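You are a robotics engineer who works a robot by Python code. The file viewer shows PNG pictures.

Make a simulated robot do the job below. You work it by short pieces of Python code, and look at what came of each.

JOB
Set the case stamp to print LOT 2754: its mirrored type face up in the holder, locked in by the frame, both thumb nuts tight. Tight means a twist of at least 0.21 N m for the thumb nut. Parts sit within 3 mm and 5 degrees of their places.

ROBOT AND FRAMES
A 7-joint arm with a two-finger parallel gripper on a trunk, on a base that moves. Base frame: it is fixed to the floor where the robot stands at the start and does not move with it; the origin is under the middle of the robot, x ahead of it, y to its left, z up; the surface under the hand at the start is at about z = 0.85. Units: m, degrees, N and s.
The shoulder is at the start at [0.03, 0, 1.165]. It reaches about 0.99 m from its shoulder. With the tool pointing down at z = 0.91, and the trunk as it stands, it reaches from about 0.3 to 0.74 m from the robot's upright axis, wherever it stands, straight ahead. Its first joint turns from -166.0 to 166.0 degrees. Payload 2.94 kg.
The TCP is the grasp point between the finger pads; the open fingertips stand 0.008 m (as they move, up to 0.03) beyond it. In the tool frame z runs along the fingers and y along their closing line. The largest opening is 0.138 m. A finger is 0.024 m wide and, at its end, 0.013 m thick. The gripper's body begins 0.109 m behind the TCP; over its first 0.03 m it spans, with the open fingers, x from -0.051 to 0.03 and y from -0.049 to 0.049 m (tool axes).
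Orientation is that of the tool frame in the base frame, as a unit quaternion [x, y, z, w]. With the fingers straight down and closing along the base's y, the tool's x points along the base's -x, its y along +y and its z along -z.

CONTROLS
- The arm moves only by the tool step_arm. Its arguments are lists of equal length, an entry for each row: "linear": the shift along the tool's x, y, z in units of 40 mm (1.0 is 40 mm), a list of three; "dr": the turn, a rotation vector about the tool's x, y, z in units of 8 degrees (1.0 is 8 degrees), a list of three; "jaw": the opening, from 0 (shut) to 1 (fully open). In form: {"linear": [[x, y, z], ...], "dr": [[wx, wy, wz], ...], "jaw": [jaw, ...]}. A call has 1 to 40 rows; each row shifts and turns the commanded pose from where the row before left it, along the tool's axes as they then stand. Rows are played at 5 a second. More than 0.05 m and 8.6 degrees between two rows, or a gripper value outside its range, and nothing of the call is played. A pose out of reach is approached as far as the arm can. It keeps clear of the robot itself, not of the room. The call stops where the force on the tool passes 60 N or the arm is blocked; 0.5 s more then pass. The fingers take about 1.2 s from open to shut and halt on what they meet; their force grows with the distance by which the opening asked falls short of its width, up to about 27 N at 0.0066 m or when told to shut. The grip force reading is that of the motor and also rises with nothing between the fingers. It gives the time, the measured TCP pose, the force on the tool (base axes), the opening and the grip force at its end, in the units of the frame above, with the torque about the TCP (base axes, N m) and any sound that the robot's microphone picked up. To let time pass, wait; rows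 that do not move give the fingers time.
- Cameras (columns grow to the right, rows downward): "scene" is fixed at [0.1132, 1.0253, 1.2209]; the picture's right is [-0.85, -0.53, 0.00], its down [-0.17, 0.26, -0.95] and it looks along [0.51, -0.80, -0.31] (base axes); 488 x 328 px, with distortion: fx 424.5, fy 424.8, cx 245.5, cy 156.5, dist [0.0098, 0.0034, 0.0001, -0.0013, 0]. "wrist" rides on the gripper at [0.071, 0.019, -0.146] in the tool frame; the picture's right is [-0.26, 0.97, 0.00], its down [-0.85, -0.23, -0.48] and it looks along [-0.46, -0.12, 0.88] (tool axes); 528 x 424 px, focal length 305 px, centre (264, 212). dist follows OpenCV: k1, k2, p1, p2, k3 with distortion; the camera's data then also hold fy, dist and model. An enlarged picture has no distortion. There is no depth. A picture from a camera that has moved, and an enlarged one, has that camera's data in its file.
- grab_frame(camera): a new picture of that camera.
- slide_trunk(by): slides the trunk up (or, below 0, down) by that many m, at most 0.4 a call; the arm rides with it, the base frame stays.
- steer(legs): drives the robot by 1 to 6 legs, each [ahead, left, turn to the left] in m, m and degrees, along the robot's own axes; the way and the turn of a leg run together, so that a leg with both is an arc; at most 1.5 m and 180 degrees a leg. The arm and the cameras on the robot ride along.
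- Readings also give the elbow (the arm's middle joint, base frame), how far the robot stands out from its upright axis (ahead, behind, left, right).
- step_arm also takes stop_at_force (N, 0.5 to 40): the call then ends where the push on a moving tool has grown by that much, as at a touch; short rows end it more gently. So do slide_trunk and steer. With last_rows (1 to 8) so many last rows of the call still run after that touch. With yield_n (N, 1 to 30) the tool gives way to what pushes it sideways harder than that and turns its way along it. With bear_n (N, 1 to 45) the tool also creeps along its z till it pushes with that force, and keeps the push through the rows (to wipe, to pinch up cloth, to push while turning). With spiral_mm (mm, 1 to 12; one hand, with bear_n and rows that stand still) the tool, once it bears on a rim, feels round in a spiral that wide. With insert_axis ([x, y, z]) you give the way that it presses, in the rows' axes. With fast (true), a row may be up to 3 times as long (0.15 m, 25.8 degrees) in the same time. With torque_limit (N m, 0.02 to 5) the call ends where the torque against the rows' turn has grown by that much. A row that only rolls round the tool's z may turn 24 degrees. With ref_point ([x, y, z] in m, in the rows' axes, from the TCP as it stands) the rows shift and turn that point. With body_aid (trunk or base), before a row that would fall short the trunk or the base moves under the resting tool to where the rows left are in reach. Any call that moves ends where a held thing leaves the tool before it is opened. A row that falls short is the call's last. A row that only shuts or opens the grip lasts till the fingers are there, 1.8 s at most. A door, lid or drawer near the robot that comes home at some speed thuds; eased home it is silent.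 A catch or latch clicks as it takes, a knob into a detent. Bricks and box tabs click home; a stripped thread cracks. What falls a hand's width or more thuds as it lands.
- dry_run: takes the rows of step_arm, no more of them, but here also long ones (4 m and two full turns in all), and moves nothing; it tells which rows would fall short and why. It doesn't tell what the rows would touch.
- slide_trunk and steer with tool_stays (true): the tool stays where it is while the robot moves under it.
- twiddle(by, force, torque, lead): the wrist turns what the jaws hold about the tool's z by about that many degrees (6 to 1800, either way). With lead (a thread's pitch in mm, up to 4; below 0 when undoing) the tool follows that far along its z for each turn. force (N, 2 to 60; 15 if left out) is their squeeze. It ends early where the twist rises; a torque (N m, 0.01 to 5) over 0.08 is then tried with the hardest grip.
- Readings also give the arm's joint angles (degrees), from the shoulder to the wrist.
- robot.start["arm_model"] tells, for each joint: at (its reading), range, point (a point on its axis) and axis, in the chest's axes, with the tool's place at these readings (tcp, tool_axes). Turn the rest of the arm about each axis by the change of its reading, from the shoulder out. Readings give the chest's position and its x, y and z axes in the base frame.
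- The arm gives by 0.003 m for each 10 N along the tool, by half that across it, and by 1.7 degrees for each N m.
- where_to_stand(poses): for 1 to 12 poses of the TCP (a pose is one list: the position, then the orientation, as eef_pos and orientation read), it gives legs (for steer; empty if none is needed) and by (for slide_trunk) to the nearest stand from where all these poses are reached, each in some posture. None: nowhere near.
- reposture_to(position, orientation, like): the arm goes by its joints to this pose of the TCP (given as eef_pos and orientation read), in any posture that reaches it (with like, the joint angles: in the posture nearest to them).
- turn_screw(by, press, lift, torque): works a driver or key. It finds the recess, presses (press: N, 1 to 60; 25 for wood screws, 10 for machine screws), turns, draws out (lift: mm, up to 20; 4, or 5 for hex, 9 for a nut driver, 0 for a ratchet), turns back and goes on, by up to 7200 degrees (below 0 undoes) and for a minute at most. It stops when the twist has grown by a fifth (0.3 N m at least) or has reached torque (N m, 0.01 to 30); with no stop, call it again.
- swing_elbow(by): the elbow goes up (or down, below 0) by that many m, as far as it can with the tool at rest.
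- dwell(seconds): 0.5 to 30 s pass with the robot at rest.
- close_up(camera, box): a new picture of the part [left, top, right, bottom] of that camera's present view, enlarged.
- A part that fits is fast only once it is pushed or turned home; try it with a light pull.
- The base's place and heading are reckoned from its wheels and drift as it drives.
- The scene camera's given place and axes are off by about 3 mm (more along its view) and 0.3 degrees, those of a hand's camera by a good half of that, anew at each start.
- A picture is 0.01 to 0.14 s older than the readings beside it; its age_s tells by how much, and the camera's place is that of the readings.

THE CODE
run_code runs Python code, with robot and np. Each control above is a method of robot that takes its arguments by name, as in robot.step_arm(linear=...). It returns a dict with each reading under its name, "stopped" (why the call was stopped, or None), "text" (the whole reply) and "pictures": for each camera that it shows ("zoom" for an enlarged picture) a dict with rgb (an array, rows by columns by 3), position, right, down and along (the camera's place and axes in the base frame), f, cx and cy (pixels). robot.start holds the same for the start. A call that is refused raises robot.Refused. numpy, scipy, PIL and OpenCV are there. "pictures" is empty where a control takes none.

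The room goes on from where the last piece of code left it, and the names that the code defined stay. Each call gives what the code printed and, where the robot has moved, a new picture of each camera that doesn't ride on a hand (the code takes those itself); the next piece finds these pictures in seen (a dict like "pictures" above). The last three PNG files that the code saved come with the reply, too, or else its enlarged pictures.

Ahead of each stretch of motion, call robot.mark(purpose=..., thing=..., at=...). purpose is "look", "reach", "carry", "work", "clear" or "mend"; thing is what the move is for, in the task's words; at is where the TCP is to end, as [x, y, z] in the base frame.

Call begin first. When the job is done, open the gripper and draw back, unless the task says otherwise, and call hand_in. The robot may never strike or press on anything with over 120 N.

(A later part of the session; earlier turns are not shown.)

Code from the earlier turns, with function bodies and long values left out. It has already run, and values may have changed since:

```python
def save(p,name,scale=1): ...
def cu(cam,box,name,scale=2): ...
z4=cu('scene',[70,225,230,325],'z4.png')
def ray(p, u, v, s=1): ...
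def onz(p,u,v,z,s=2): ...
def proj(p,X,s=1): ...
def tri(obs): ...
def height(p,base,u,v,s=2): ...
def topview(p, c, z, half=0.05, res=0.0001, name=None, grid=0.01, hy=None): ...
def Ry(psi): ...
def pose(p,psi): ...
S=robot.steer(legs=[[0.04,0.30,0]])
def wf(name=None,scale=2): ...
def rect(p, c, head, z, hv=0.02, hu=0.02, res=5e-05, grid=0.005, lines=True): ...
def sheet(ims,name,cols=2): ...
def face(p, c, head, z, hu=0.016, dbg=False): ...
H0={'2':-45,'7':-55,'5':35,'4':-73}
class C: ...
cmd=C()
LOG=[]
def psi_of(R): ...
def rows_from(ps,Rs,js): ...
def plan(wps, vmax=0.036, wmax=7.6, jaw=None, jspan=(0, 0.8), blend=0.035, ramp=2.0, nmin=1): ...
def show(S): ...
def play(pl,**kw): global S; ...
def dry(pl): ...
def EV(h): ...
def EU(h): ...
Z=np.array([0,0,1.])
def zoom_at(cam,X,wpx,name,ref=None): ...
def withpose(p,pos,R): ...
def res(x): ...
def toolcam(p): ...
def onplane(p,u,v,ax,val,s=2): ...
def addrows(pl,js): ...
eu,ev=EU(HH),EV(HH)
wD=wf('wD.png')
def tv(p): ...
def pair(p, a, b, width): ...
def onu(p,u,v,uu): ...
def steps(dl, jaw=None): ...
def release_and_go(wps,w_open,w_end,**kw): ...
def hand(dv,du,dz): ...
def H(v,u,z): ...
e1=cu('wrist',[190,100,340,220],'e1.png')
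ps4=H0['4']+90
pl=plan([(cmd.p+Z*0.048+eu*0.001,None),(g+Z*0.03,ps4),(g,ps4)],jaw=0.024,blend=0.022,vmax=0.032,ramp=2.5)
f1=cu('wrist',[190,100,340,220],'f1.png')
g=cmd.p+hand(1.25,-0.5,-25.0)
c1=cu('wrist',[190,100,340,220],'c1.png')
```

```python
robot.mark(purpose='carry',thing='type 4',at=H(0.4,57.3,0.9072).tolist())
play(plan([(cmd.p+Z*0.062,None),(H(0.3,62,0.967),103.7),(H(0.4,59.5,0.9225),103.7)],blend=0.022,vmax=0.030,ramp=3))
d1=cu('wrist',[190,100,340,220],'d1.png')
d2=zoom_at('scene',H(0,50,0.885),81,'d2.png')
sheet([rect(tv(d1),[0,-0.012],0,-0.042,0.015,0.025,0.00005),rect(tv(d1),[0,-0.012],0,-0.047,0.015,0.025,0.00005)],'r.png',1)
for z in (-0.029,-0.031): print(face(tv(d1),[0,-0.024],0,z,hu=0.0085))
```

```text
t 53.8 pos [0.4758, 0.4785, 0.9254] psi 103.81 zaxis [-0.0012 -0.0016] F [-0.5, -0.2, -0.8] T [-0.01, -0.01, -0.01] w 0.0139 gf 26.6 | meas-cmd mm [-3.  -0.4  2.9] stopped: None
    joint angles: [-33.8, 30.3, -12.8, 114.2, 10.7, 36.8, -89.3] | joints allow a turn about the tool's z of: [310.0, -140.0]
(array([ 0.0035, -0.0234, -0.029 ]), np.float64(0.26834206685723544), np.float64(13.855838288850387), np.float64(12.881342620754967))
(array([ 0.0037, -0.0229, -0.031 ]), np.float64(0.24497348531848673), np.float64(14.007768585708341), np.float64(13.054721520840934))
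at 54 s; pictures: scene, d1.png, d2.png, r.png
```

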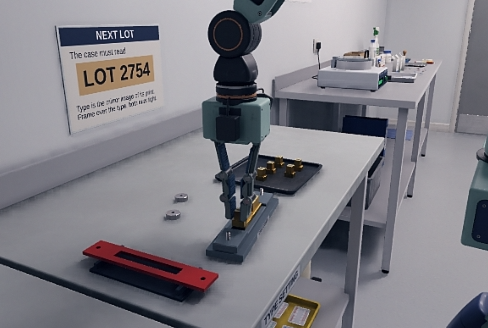

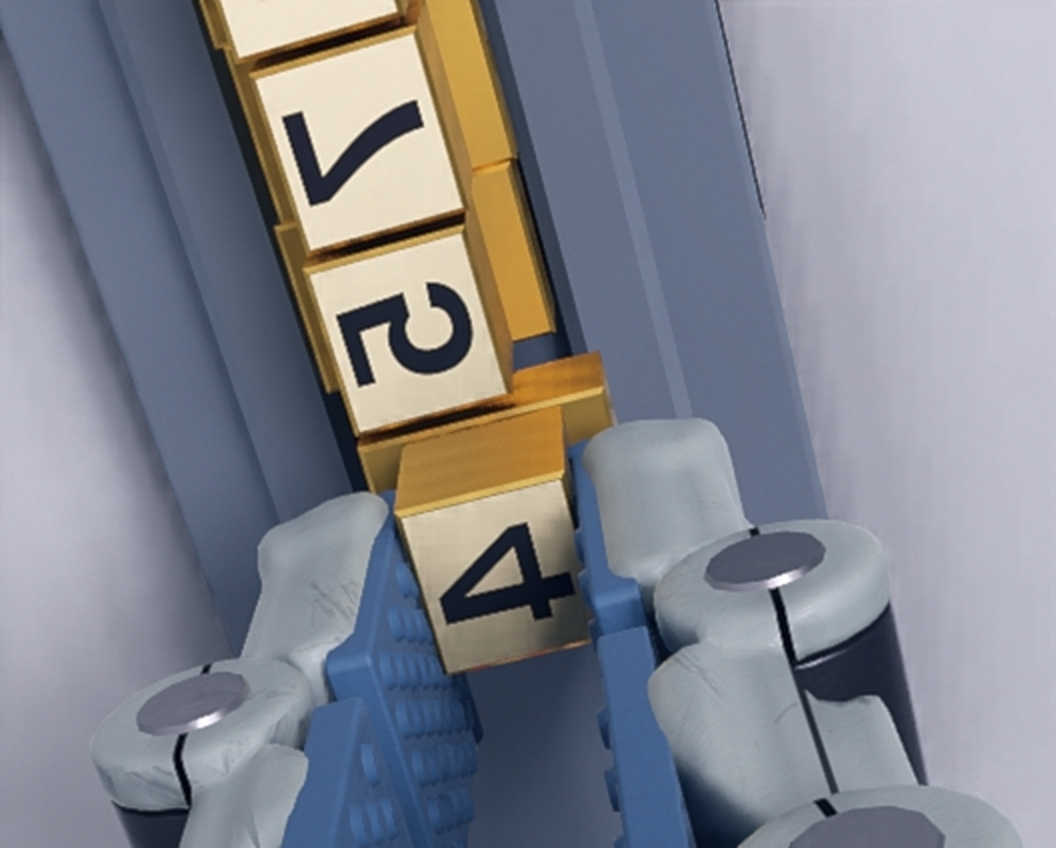

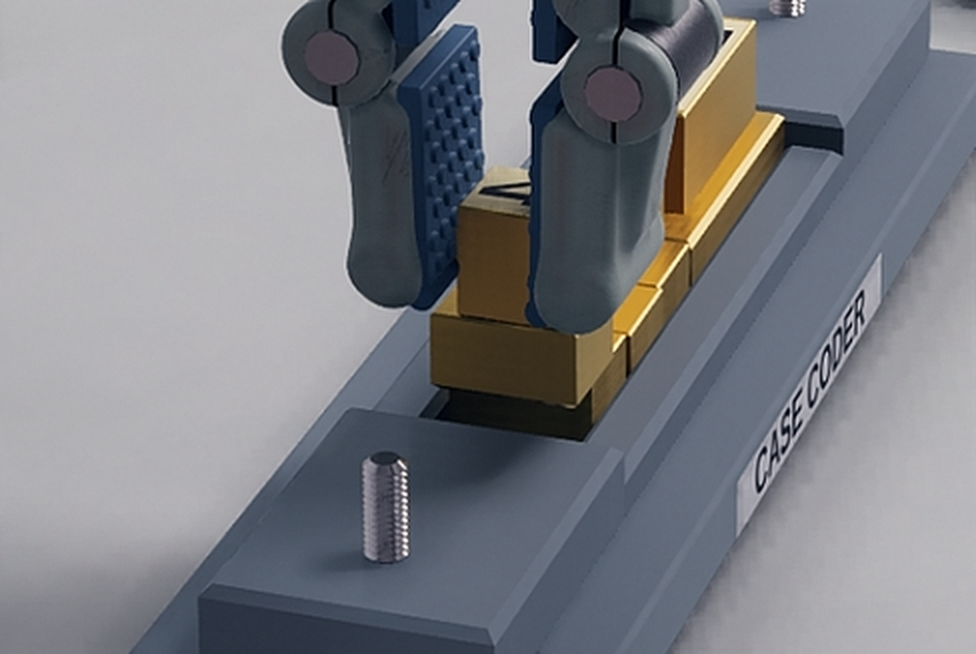

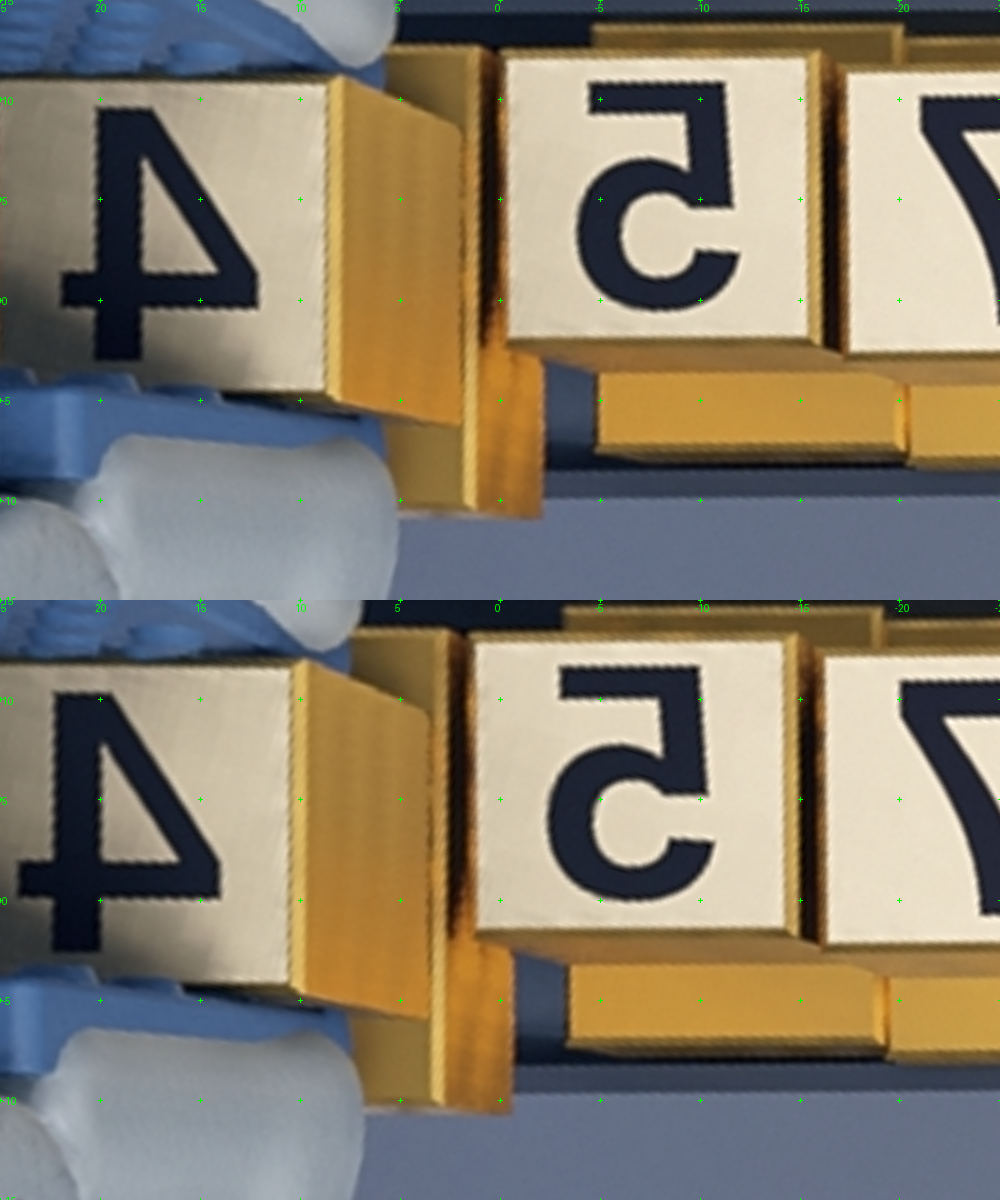

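```python
print(S['text'])
r=robot.close_up(camera='wrist',box=[190,100,340,220]); print(r['text']); d1b=r['pictures']['zoom']; save(d1b,'d1.png',2)
for z in (-0.031,-0.033): print(face(tv(d1b),[0,-0.024],0,z,hu=0.0095))
for t,p,R,s_ in LOG: print(t,np.round((np.array(s_['eef_pos'])-p)*1000,1),s_['robot x, y, heading'],s_['chest position'],s_['trunk travel left (down, up)'])
```

```text
t: 53.8
eef_pos: [0.4758, 0.4785, 0.9254]
orientation: [0.787, -0.617, 0.0, 0.001]
ft_force: [-0.5, -0.2, -0.8]
ft_torque: [-0.01, -0.01, -0.01]
grip_width: 0.0139
gripper_force: 26.6
joint angles: [-33.8, 30.3, -12.8, 114.2, 10.7, 36.8, -89.3]
elbow: [0.249, 0.4111, 1.4627]
joints allow a turn about the tool's z of: [310.0, -140.0]
trunk travel left (down, up): [-0.385, 0.069]
robot x, y, heading: [0.0439, 0.2992, 0.4]
stands out: [0.489, 0.283, 0.284, 0.283]
chest position: [0.0415, 0.3001, 1.1645]
chest axes: [[1.0, 0.0069, 0.0001], [-0.0069, 1.0, 0.0], [-0.0001, 0.0, 1.0]]
3.52 times; it has an f, cx and cy of its own
(array([ 0.0037, -0.0229, -0.031 ]), np.float64(0.24317971236809136), np.float64(14.009552583760447), np.float64(13.052770263829249))
(array([ 0.004 , -0.0223, -0.033 ]), np.float64(0.24778347863740272), np.float64(14.176648413719922), np.float64(13.185997421204636))
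6.4 [-0.8 -1.1  1.5] [0.0439, 0.2993, 0.4] [0.042, 0.3018, 1.1627] [-0.385, 0.069]
8.7 [-1.4  0.6  1.8] [0.0439, 0.2993, 0.4] [0.0421, 0.3018, 1.1627] [-0.385, 0.069]
12.8 [0.5 1.  0. ] [0.0439, 0.2992, 0.4] [0.0415, 0.3007, 1.164] [-0.385, 0.069]
14.9 [-0.6  0.8  1.1] [0.0439, 0.2993, 0.4] [0.0417, 0.3008, 1.1642] [-0.385, 0.069]
16.7 [0.2 0.7 1.5] [0.0439, 0.2993, 0.4] [0.0413, 0.3008, 1.1642] [-0.385, 0.069]
17.6 [0.2 0.7 2.3] [0.0439, 0.2992, 0.4] [0.0412, 0.3008, 1.1642] [-0.385, 0.069]
18.2 [0.6 0.6 1.1] [0.0439, 0.2992, 0.4] [0.0414, 0.3007, 1.1642] [-0.385, 0.069]
21.3 [0.1 0.9 0.8] [0.0439, 0.2992, 0.4] [0.0414, 0.3007, 1.1644] [-0.385, 0.069]
23.5 [-0.6  1.   1.7] [0.0439, 0.2993, 0.4] [0.0415, 0.3008, 1.1644] [-0.385, 0.069]
27.2 [ 0.7  1.3 -0.1] [0.0439, 0.2992, 0.4] [0.0415, 0.3007, 1.1642] [-0.385, 0.069]
29.7 [-0.3  2.8  2.5] [0.0439, 0.2993, 0.4] [0.0414, 0.3009, 1.1642] [-0.385, 0.069]
30.4 [ 0.3 -0.5  1. ] [0.0439, 0.2992, 0.4] [0.0415, 0.3008, 1.1642] [-0.385, 0.069]
33.7 [0.3 1.3 2.7] [0.0439, 0.2992, 0.4] [0.0414, 0.3007, 1.1636] [-0.385, 0.069]
35.8 [0.7 0.2 0.3] [0.0439, 0.2993, 0.4] [0.0415, 0.3008, 1.1636] [-0.385, 0.069]
39.6 [-0.1  0.8 -0.7] [0.0439, 0.2993, 0.4] [0.0412, 0.301, 1.1645] [-0.385, 0.069]
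42.2 [-0.7  1.   2.4] [0.0439, 0.2992, 0.4] [0.0408, 0.301, 1.1645] [-0.385, 0.069]
43.4 [0.3 0.9 0.7] [0.0439, 0.2992, 0.4] [0.0411, 0.301, 1.1645] [-0.385, 0.069]
47.2 [1.5 0.7 0.8] [0.0439, 0.2993, 0.4] [0.0431, 0.2996, 1.1649] [-0.385, 0.069]
49.4 [-0.8  0.2  2.2] [0.0439, 0.2993, 0.4] [0.0416, 0.3002, 1.1644] [-0.385, 0.069]
53.8 [-3.  -0.4  2.9] [0.0439, 0.2992, 0.4] [0.0415, 0.3001, 1.1645] [-0.385, 0.069]
at 54 s; pictures: d1.png
```

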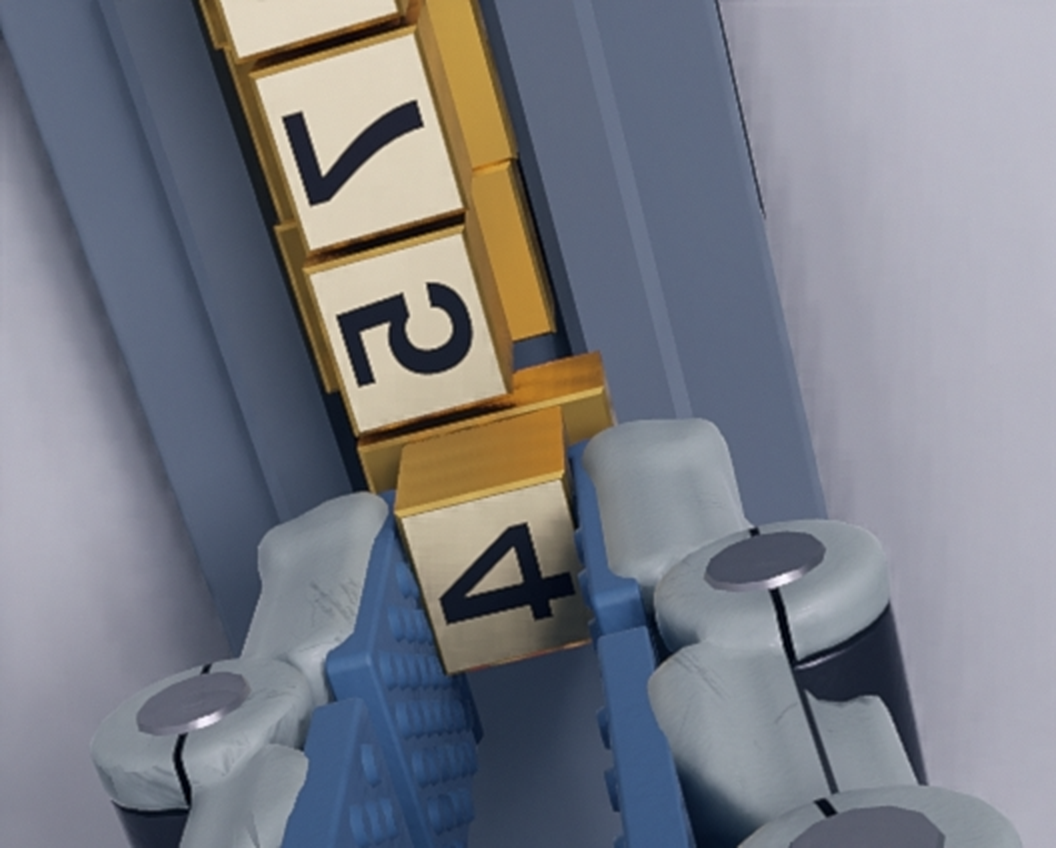

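```python
robot.mark(purpose='carry',thing='type 4',at=(cmd.p+ev*0.0036-Z*0.018).tolist())
play(steps([(1.2,0.2,-0.8),(1.4,0.1,-1.2),(0.9,0,-1.2)]),stop_at_force=4)
d1=cu('wrist',[190,100,340,220],'d1.png')
d2=zoom_at('scene',H(0,50,0.885),81,'d2.png')
sheet([rect(tv(d1),[0,-0.012],0,-0.0436,0.015,0.025,0.00005),rect(tv(d1),[0,-0.012],0,-0.047,0.015,0.025,0.00005)],'r.png',1)
for z in (-0.027,-0.029,-0.031): print(face(tv(d1),[0,-0.0235],0,z,hu=0.009))
```

```text
t 54.8 pos [0.4814, 0.4803, 0.9217] psi 103.81 zaxis [-0.0012 -0.0016] F [-0.2, -0.5, -0.8] T [0.05, -0.03, -0.01] w 0.0139 gf 27.0 | meas-cmd mm [-0.7  0.2  2.4] stopped: None
    joint angles: [-35.0, 31.4, -14.2, 113.2, 12.3, 37.0, -90.6] | joints allow a turn about the tool's z of: [310.0, -140.0]
(array([-0.0016, -0.024 , -0.027 ]), np.float64(0.17963634233468131), np.float64(13.97351323426333), np.float64(12.987525074378294))
(array([-0.0014, -0.0234, -0.029 ]), np.float64(0.18665380769753442), np.float64(14.145327296989736), np.float64(13.14507926455861))
(array([-0.0012, -0.0229, -0.031 ]), np.float64(0.17201933442514153), np.float64(14.305383813220367), np.float64(13.289898139979373))
at 55 s; pictures: scene, d1.png, d2.png, r.png
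```

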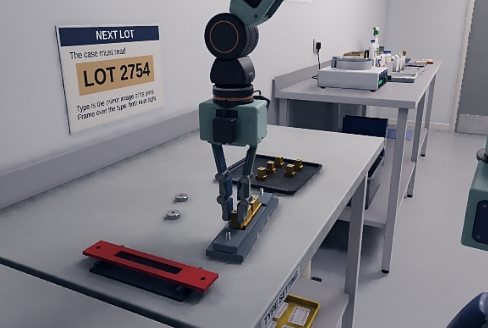

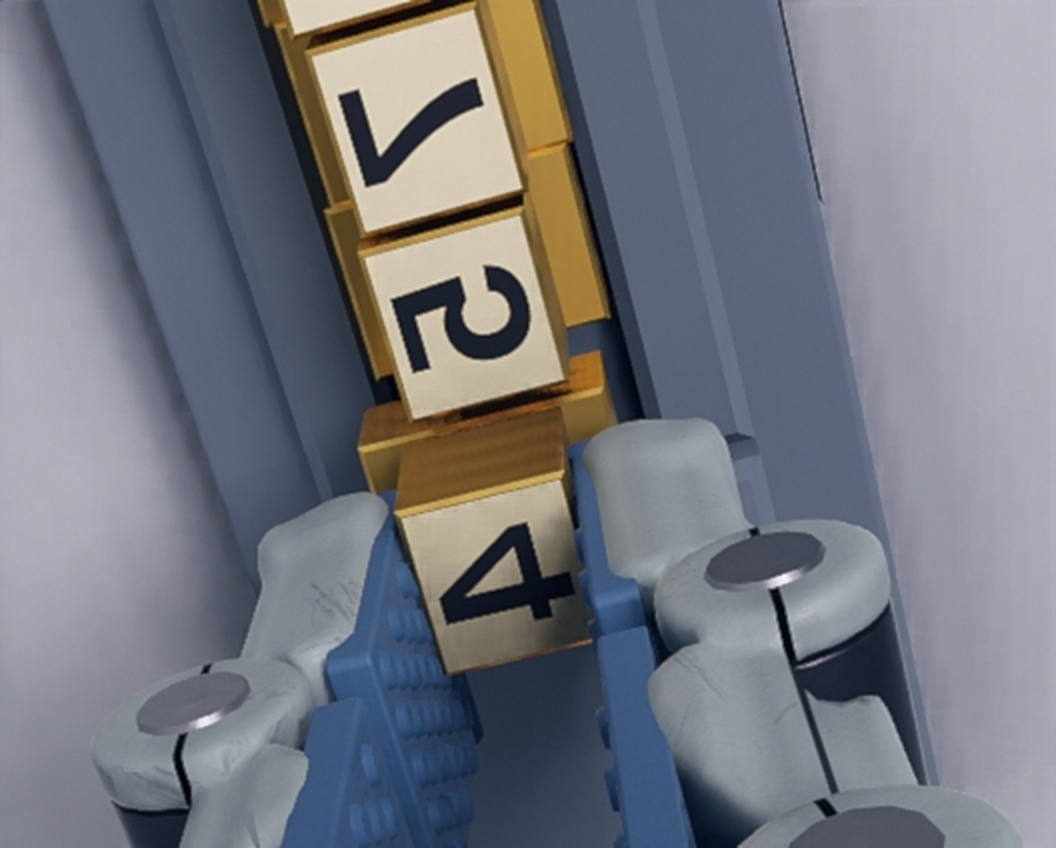

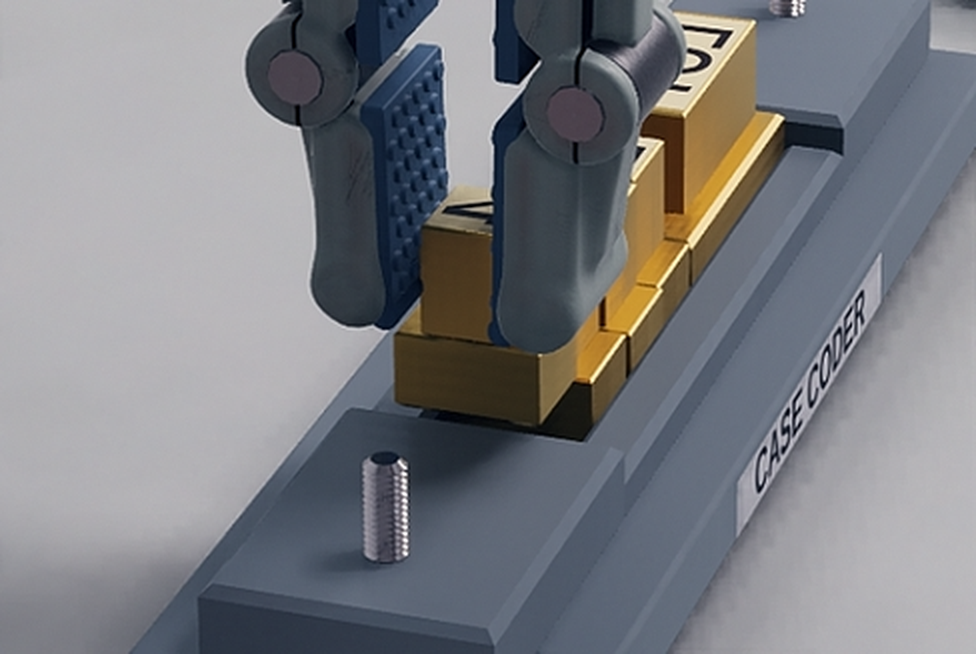

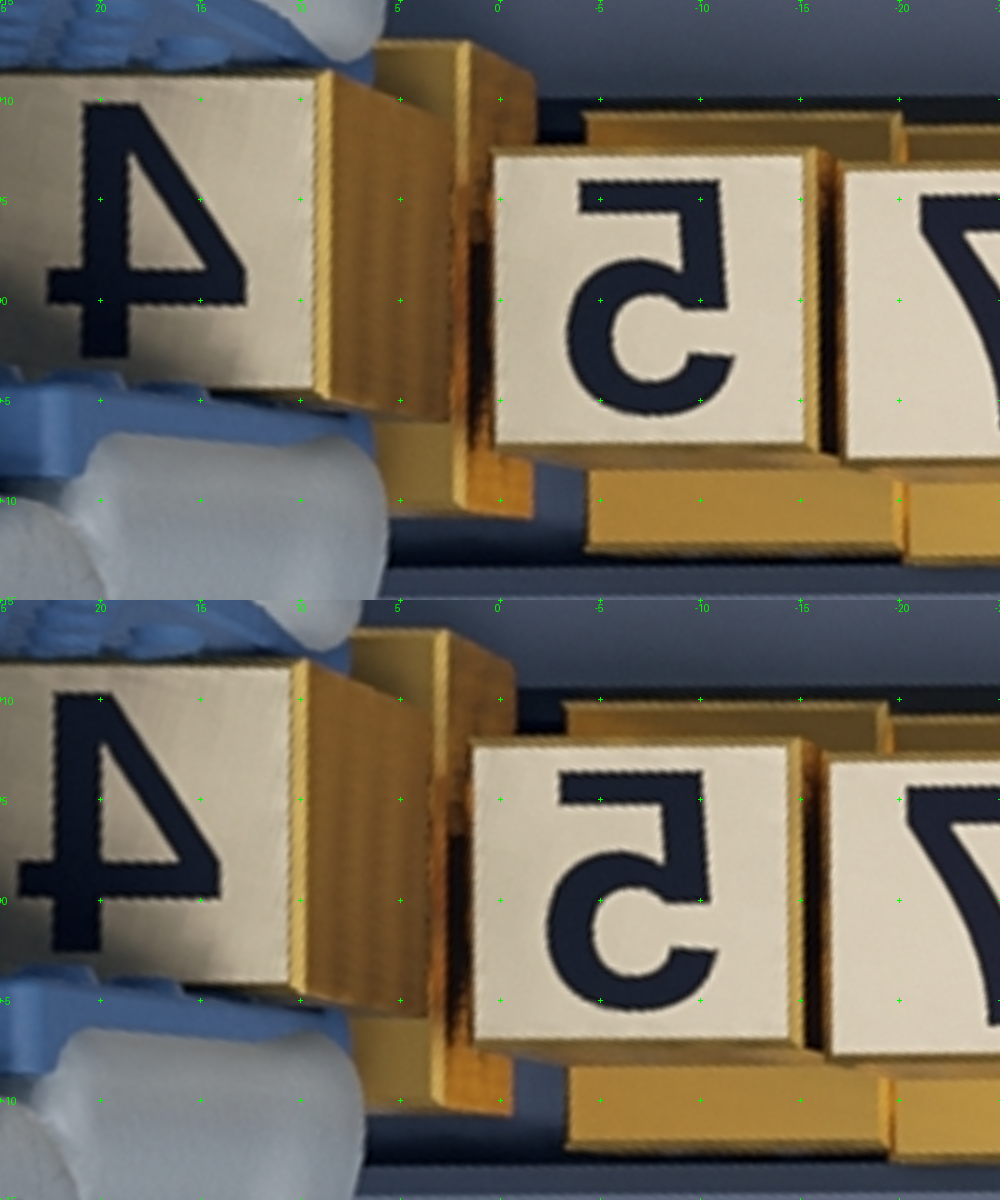

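```python
def fit_face(p,c,zg,hu=0.009,size=(14.2,13.2)):
    F=face(p,c,0,zg,hu=hu); k=(size[0]+size[1])/(F[2]+F[3]); o=p['position']; X=o+(F[0]-o)*k
    return np.round(X*1000,2),round(F[1],2)
play(steps([(-0.7,-0.4,-0.4),(-0.8,-0.5,-0.6),(-0.4,-0.3,-0.6),(0,0,0)]),stop_at_force=4)
d1=cu('wrist',[190,100,340,220],'d1.png')
d2=zoom_at('scene',H(0,50,0.885),81,'d2.png')
sheet([rect(tv(d1),[0,-0.012],0,-0.0436,0.015,0.025,0.00005)],'r.png',1)
print(fit_face(tv(d1),[0,-0.0225],-0.028))
```

```text
t 55.8 pos [0.4796, 0.4784, 0.9188] psi 103.81 zaxis [-0.004  -0.0019] F [-0.5, 0.3, -0.7] T [0.0, -0.01, -0.01] w 0.0139 gf 26.1 | meas-cmd mm [-1.  -0.   1.1] stopped: None
    joint angles: [-34.7, 31.5, -14.1, 113.6, 12.3, 36.6, -90.8] | joints allow a turn about the tool's z of: [310.0, -140.0]
(array([ -0.05, -21.36, -27.66]), np.float64(0.21))
at 56 s; pictures: scene, d1.png, d2.png, r.png
```

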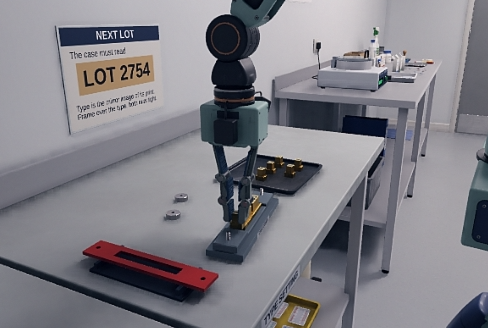

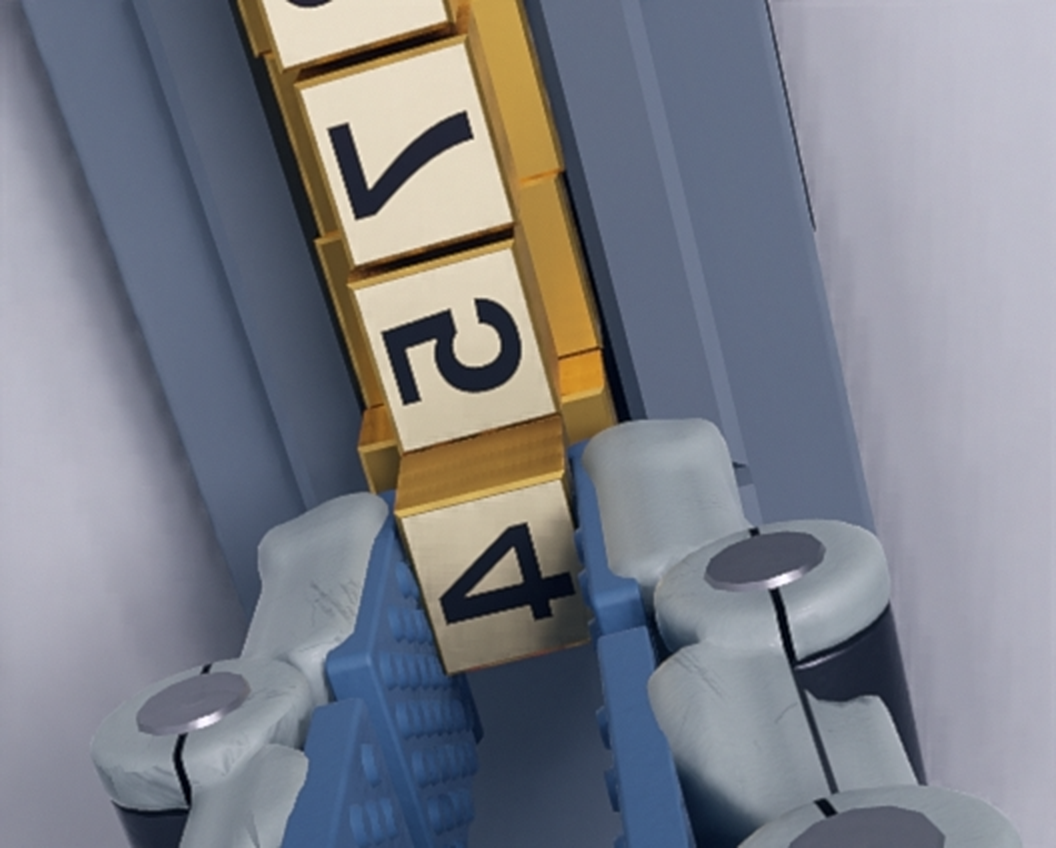

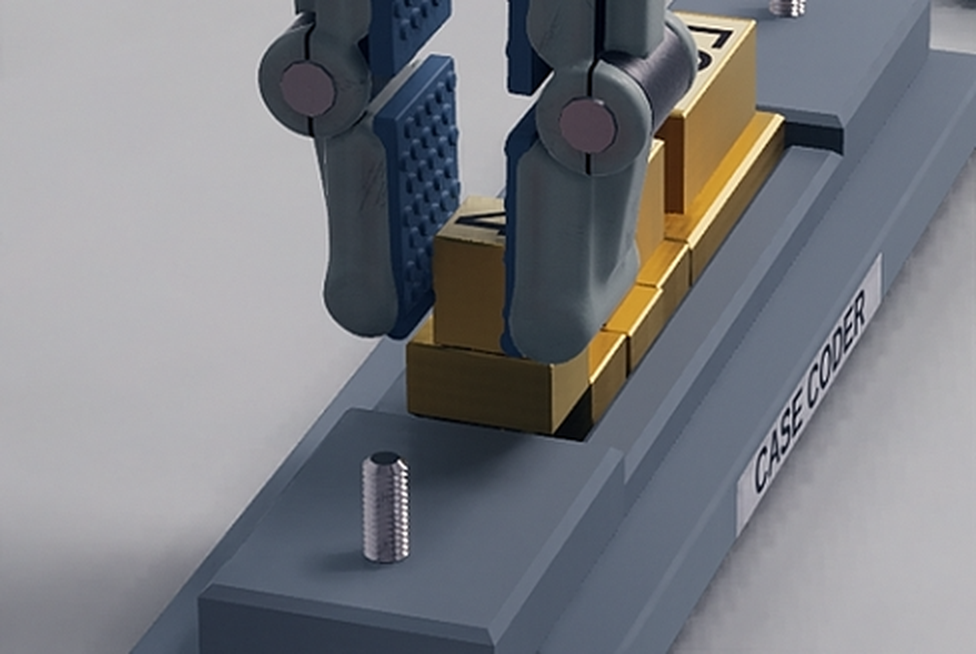

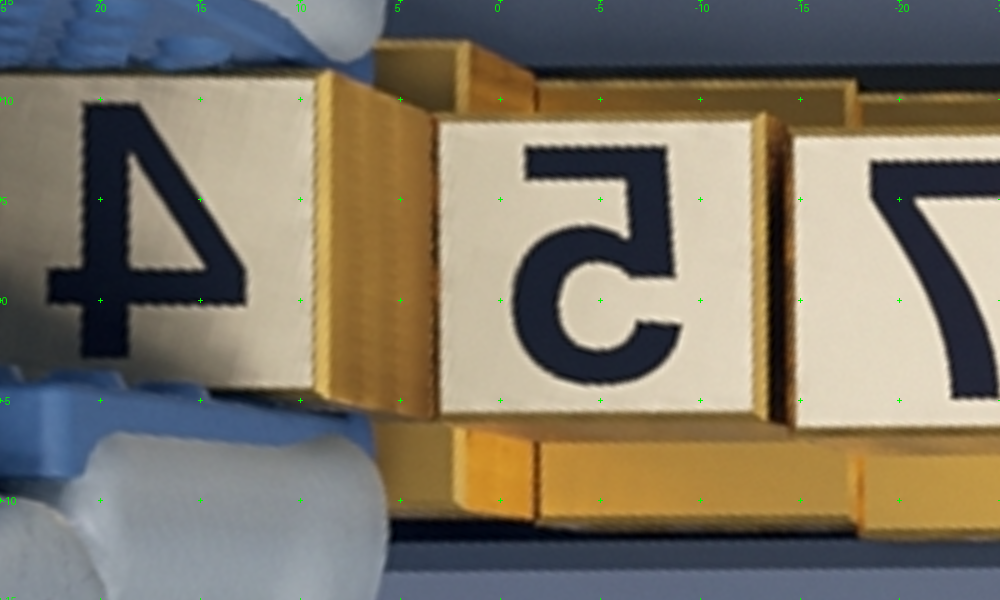

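```python
robot.mark(purpose='carry',thing='type 4',at=(cmd.p-Z*0.0122).tolist())
pre=cmd.p.copy()
play(steps([(-0.3,0.4,-0.3),(-0.2,0.2,-0.6),(0,0,-0.8),(0,0,-0.9),(0,0,-1.0),(0,0,-1.2),(0,0,-1.2),(0,0,-1.2),(0,0,-1.3),(0,0,-1.3),(0,0,-1.1),(0,0,-0.8),(0,0,-0.5),(0,0,0),(0,0,0),(0,0,0)]),stop_at_force=8)
d1=cu('wrist',[190,100,340,220],'d1.png')
d2=zoom_at('scene',H(0,50,0.885),81,'d2.png')
sheet([rect(tv(d1),[0,-0.012],0,-0.0153,0.015,0.025,0.00005)],'r.png',1)
```

```text
t 59.2 pos [0.4799, 0.4784, 0.91] psi 103.81 zaxis [-0.0012 -0.0016] F [-1.1, -0.4, 4.1] T [-0.11, 0.05, 0.02] w 0.0139 gf 26.4 | meas-cmd mm [-0.  -0.5  4.5] stopped: None
    mean force: [-0.98, -0.51, 4.89] | joint angles: [-34.2, 32.6, -13.5, 114.0, 12.7, 34.8, -91.0] | joints allow a turn about the tool's z of: [310.0, -140.0]
at 59 s; pictures: scene, d1.png, d2.png, r.png
```

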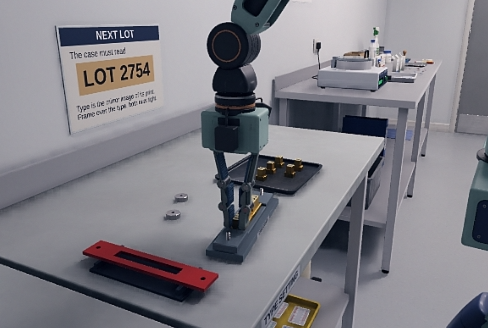

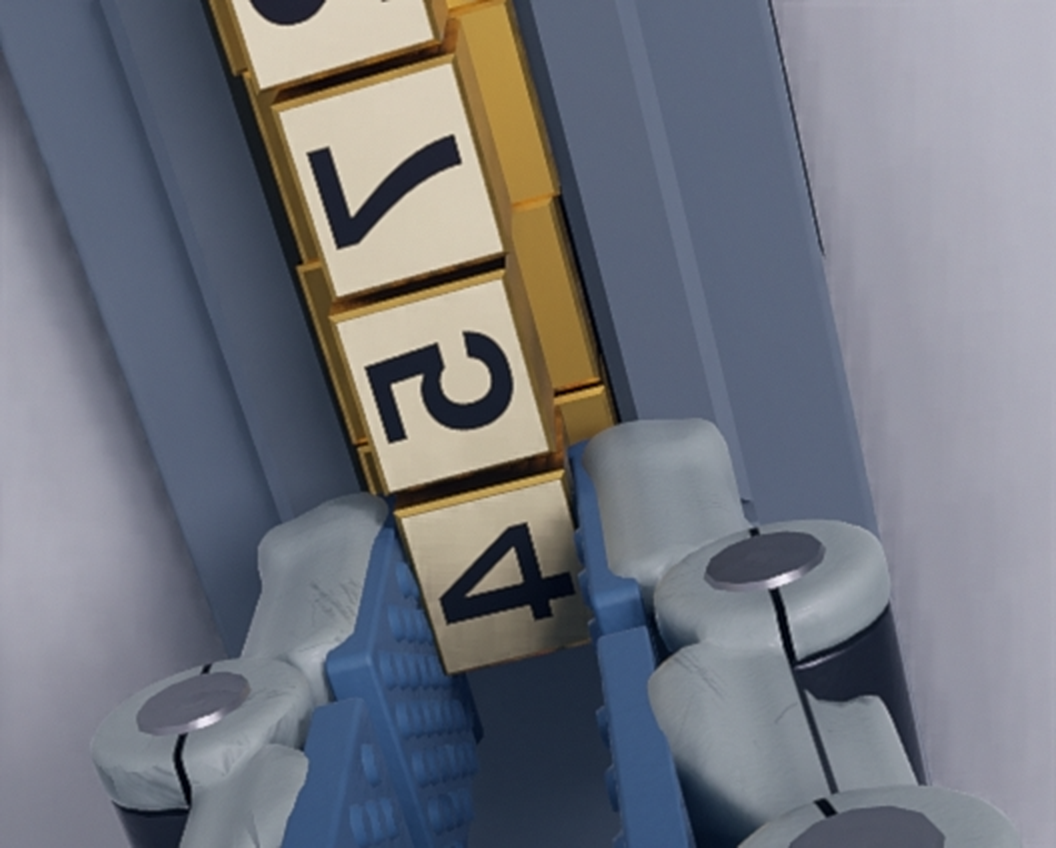

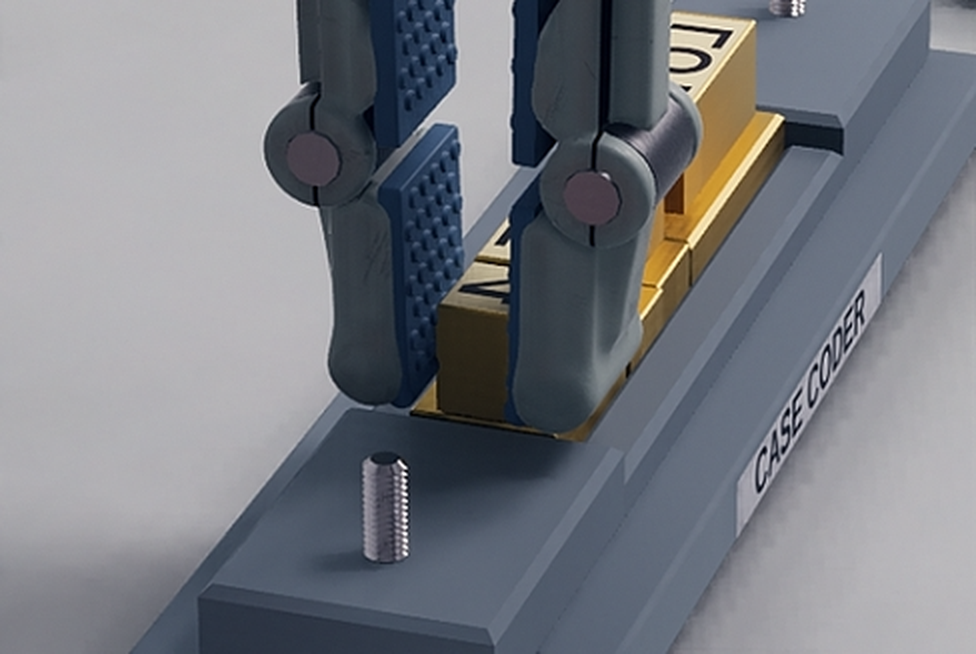

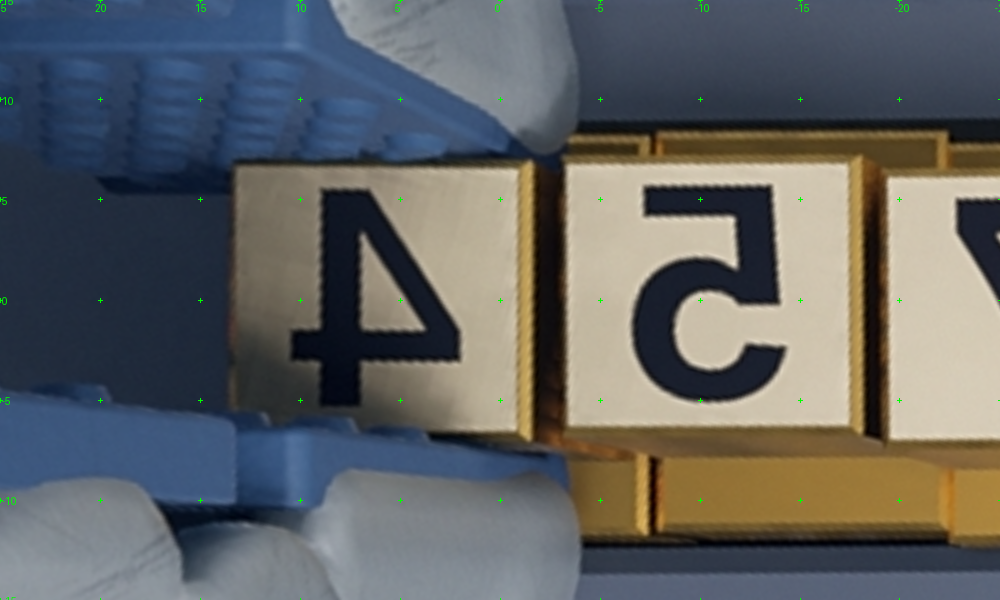

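```python
SET4=cmd.p.copy()
for z in (0.868,0.872,0.876):
    a=onz(z4,172,159,z);b=onz(z4,810,349,z); print(z,a,b,np.linalg.norm(a-b),np.degrees(np.arctan2(*(a-b)[[1,0]])))
zf=0.8745
a=onz(z4,172,159,zf);b=onz(z4,810,349,zf); FC=(a+b)/2; FH=np.degrees(np.arctan2(*(a-b)[[1,0]]))
for u,v in ((188,114),(76,182),(818,413),(905,323),(309,179),(264,209),(650,324),(688,288),(318,148),(793,283)):
    X=onz(z4,u,v,zf)-FC; print((u,v),round(X@EV(FH)*1000,1),round(X@EU(FH)*1000,1))
c=onz(z4,818,413,zf); print('bottom',height(z4,c,818,433))
k1=cu('scene',[150,255,231,309],'k1.png'); k2=cu('scene',[75,232,156,286],'k2.png')
sheet([rect(z4,FC,FH-90,zf,0.05,0.125,0.0002,0.01),rect(wD,FC,FH-90,zf,0.05,0.125,0.0002,0.01)],'r.png',1)
```

```text
0.868 [0.6398 0.6368 0.868 ] [0.4436 0.6153 0.868 ] 0.19734325459997676 6.227762288012134
0.872 [0.6338 0.6412 0.872 ] [0.4398 0.62   0.872 ] 0.19510643675242817 6.227762288012115
0.876 [0.6278 0.6456 0.876 ] [0.4361 0.6246 0.876 ] 0.1928696189048795 6.227762288012163
(188, 114) 110.3 -19.7
(76, 182) 110.5 19.4
(818, 413) -111.1 20.0
(905, 323) -111.3 -18.6
(309, 179) 57.9 -7.9
(264, 209) 58.1 8.4
(650, 324) -58.1 7.8
(688, 288) -57.6 -8.7
(318, 148) 66.6 -21.0
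(793, 283) -79.0 -21.5
bottom 0.8693447683152551
at 59 s; pictures: k1.png, k2.png, r.png
```

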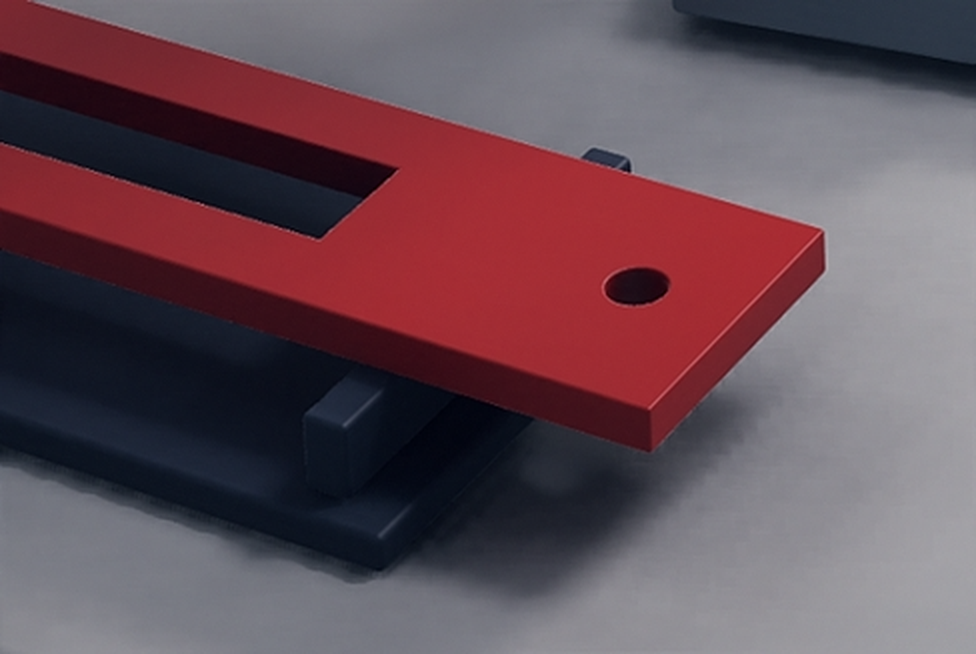

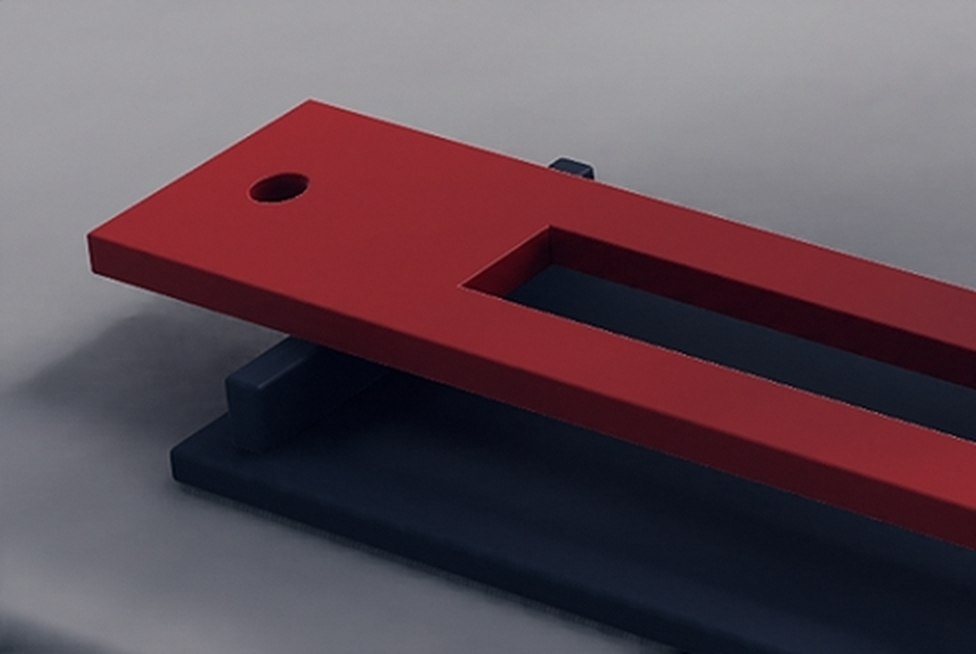

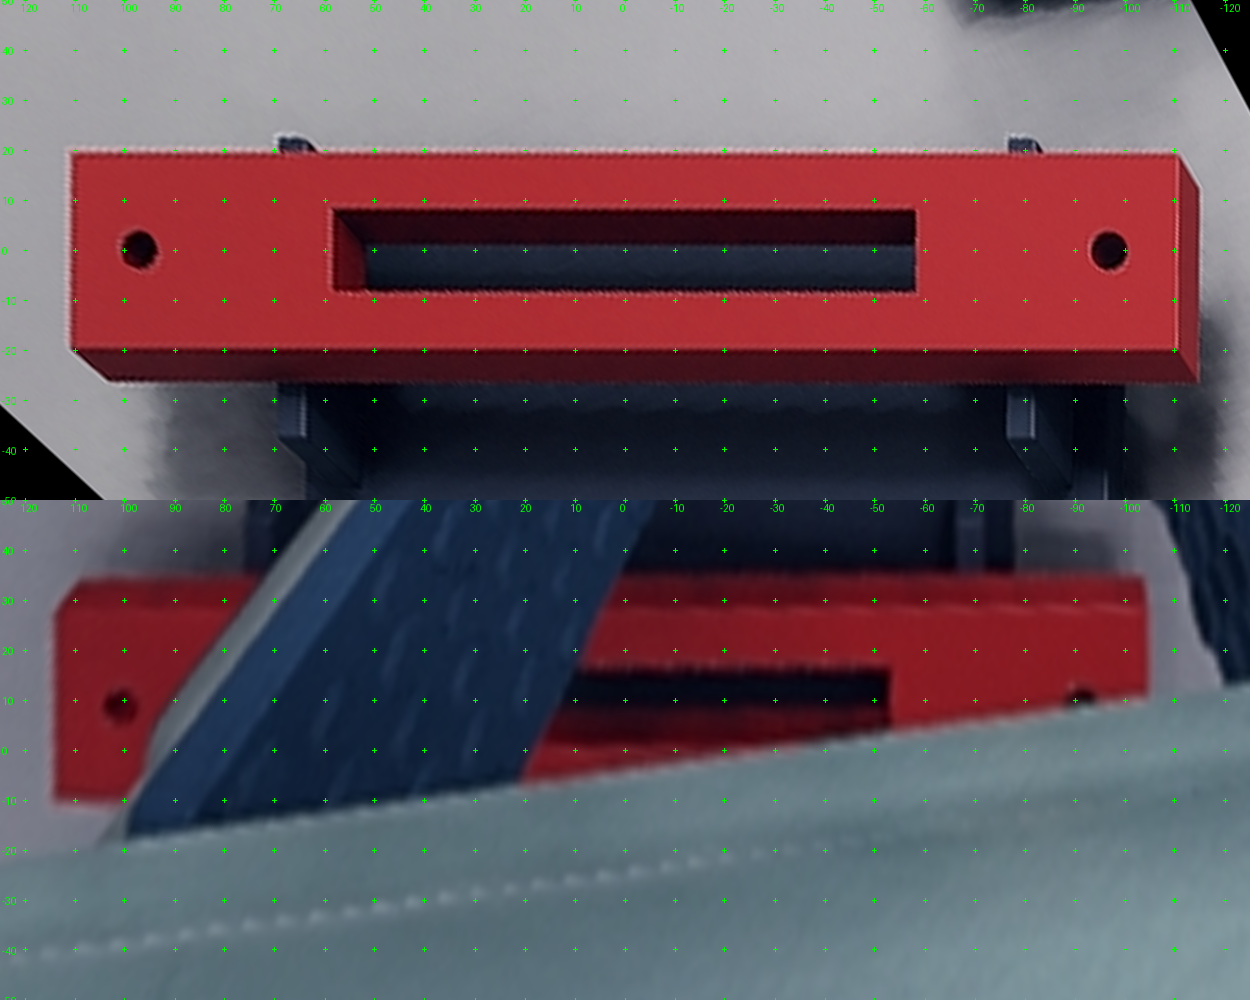

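```python
print([np.round(proj(tv(wD),[0,u,-0.02])) for u in (-0.098,-0.088,-0.083,0.098,0.108,0.113)])
zf=0.8705
a=onz(k2,279,188,zf);b=onz(k1,637,287,zf); FC=(a+b)/2; FH=np.degrees(np.arctan2(*(a-b)[[1,0]])); print(FC,FH,np.linalg.norm(a-b))
robot.mark(purpose='clear',thing='type 4',at=cmd.p.tolist())
play(steps([(0,0,1.0),(0,0,0)],jaw=[0,0.024]))
g=np.r_[FC[:2]+[0.0015,0.001],0.915]
pl=plan([(cmd.p+Z*0.048,None),(g+Z*0.03,FH),(g,FH)],jaw=0.056,jspan=(0.2,0.8),blend=0.022,vmax=0.030,ramp=2.5)
r=robot.dry_run(**rows_from(*pl)); print(r['text'])
if 'every row' in r['text']:
    robot.mark(purpose='reach',thing='frame',at=[g[0],g[1],0.888])
    play(pl)
    wH=wf('wH.png')
    f2=zoom_at('scene',H(0,20,0.885),81,'f2.png')
    f3=zoom_at('scene',np.r_[FC[:2],0.88],110,'f3.png')
```

```text
[array([207.,  -8.]), array([215.,  18.]), array([218.,  30.]), array([298., 305.]), array([301., 314.]), array([302., 319.])]
[0.5385 0.6292 0.8705] 6.1319350801336014 0.19617781466434112
t 60.1 pos [0.4797, 0.4786, 0.9081] psi 103.81 zaxis [-0.0012 -0.0016] F [0.0, -0.1, 0.4] T [0.0, 0.03, 0.01] w 0.024 gf 0.1 | meas-cmd mm [-0.2 -0.3  1.6] stopped: None
    joint angles: [-34.2, 32.8, -13.4, 114.0, 12.8, 34.6, -91.1] | joints allow a turn about the tool's z of: [310.0, -140.0]
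every row is in reach
t 64.2 pos [0.5408, 0.6293, 0.9186] psi 6.19 zaxis [-0.0018 -0.0041] F [0.4, -0.2, -0.1] T [0.03, -0.02, 0.0] w 0.0563 gf 0.0 | meas-cmd mm [ 0.8 -0.9  3.6] stopped: None
    joint angles: [-56.5, 51.2, -34.0, 84.0, 31.9, 54.9, 8.0] | joints allow a turn about the tool's z of: [180.0, -240.0]
at 64 s; pictures: scene, wH.png, f2.png, f3.png
```

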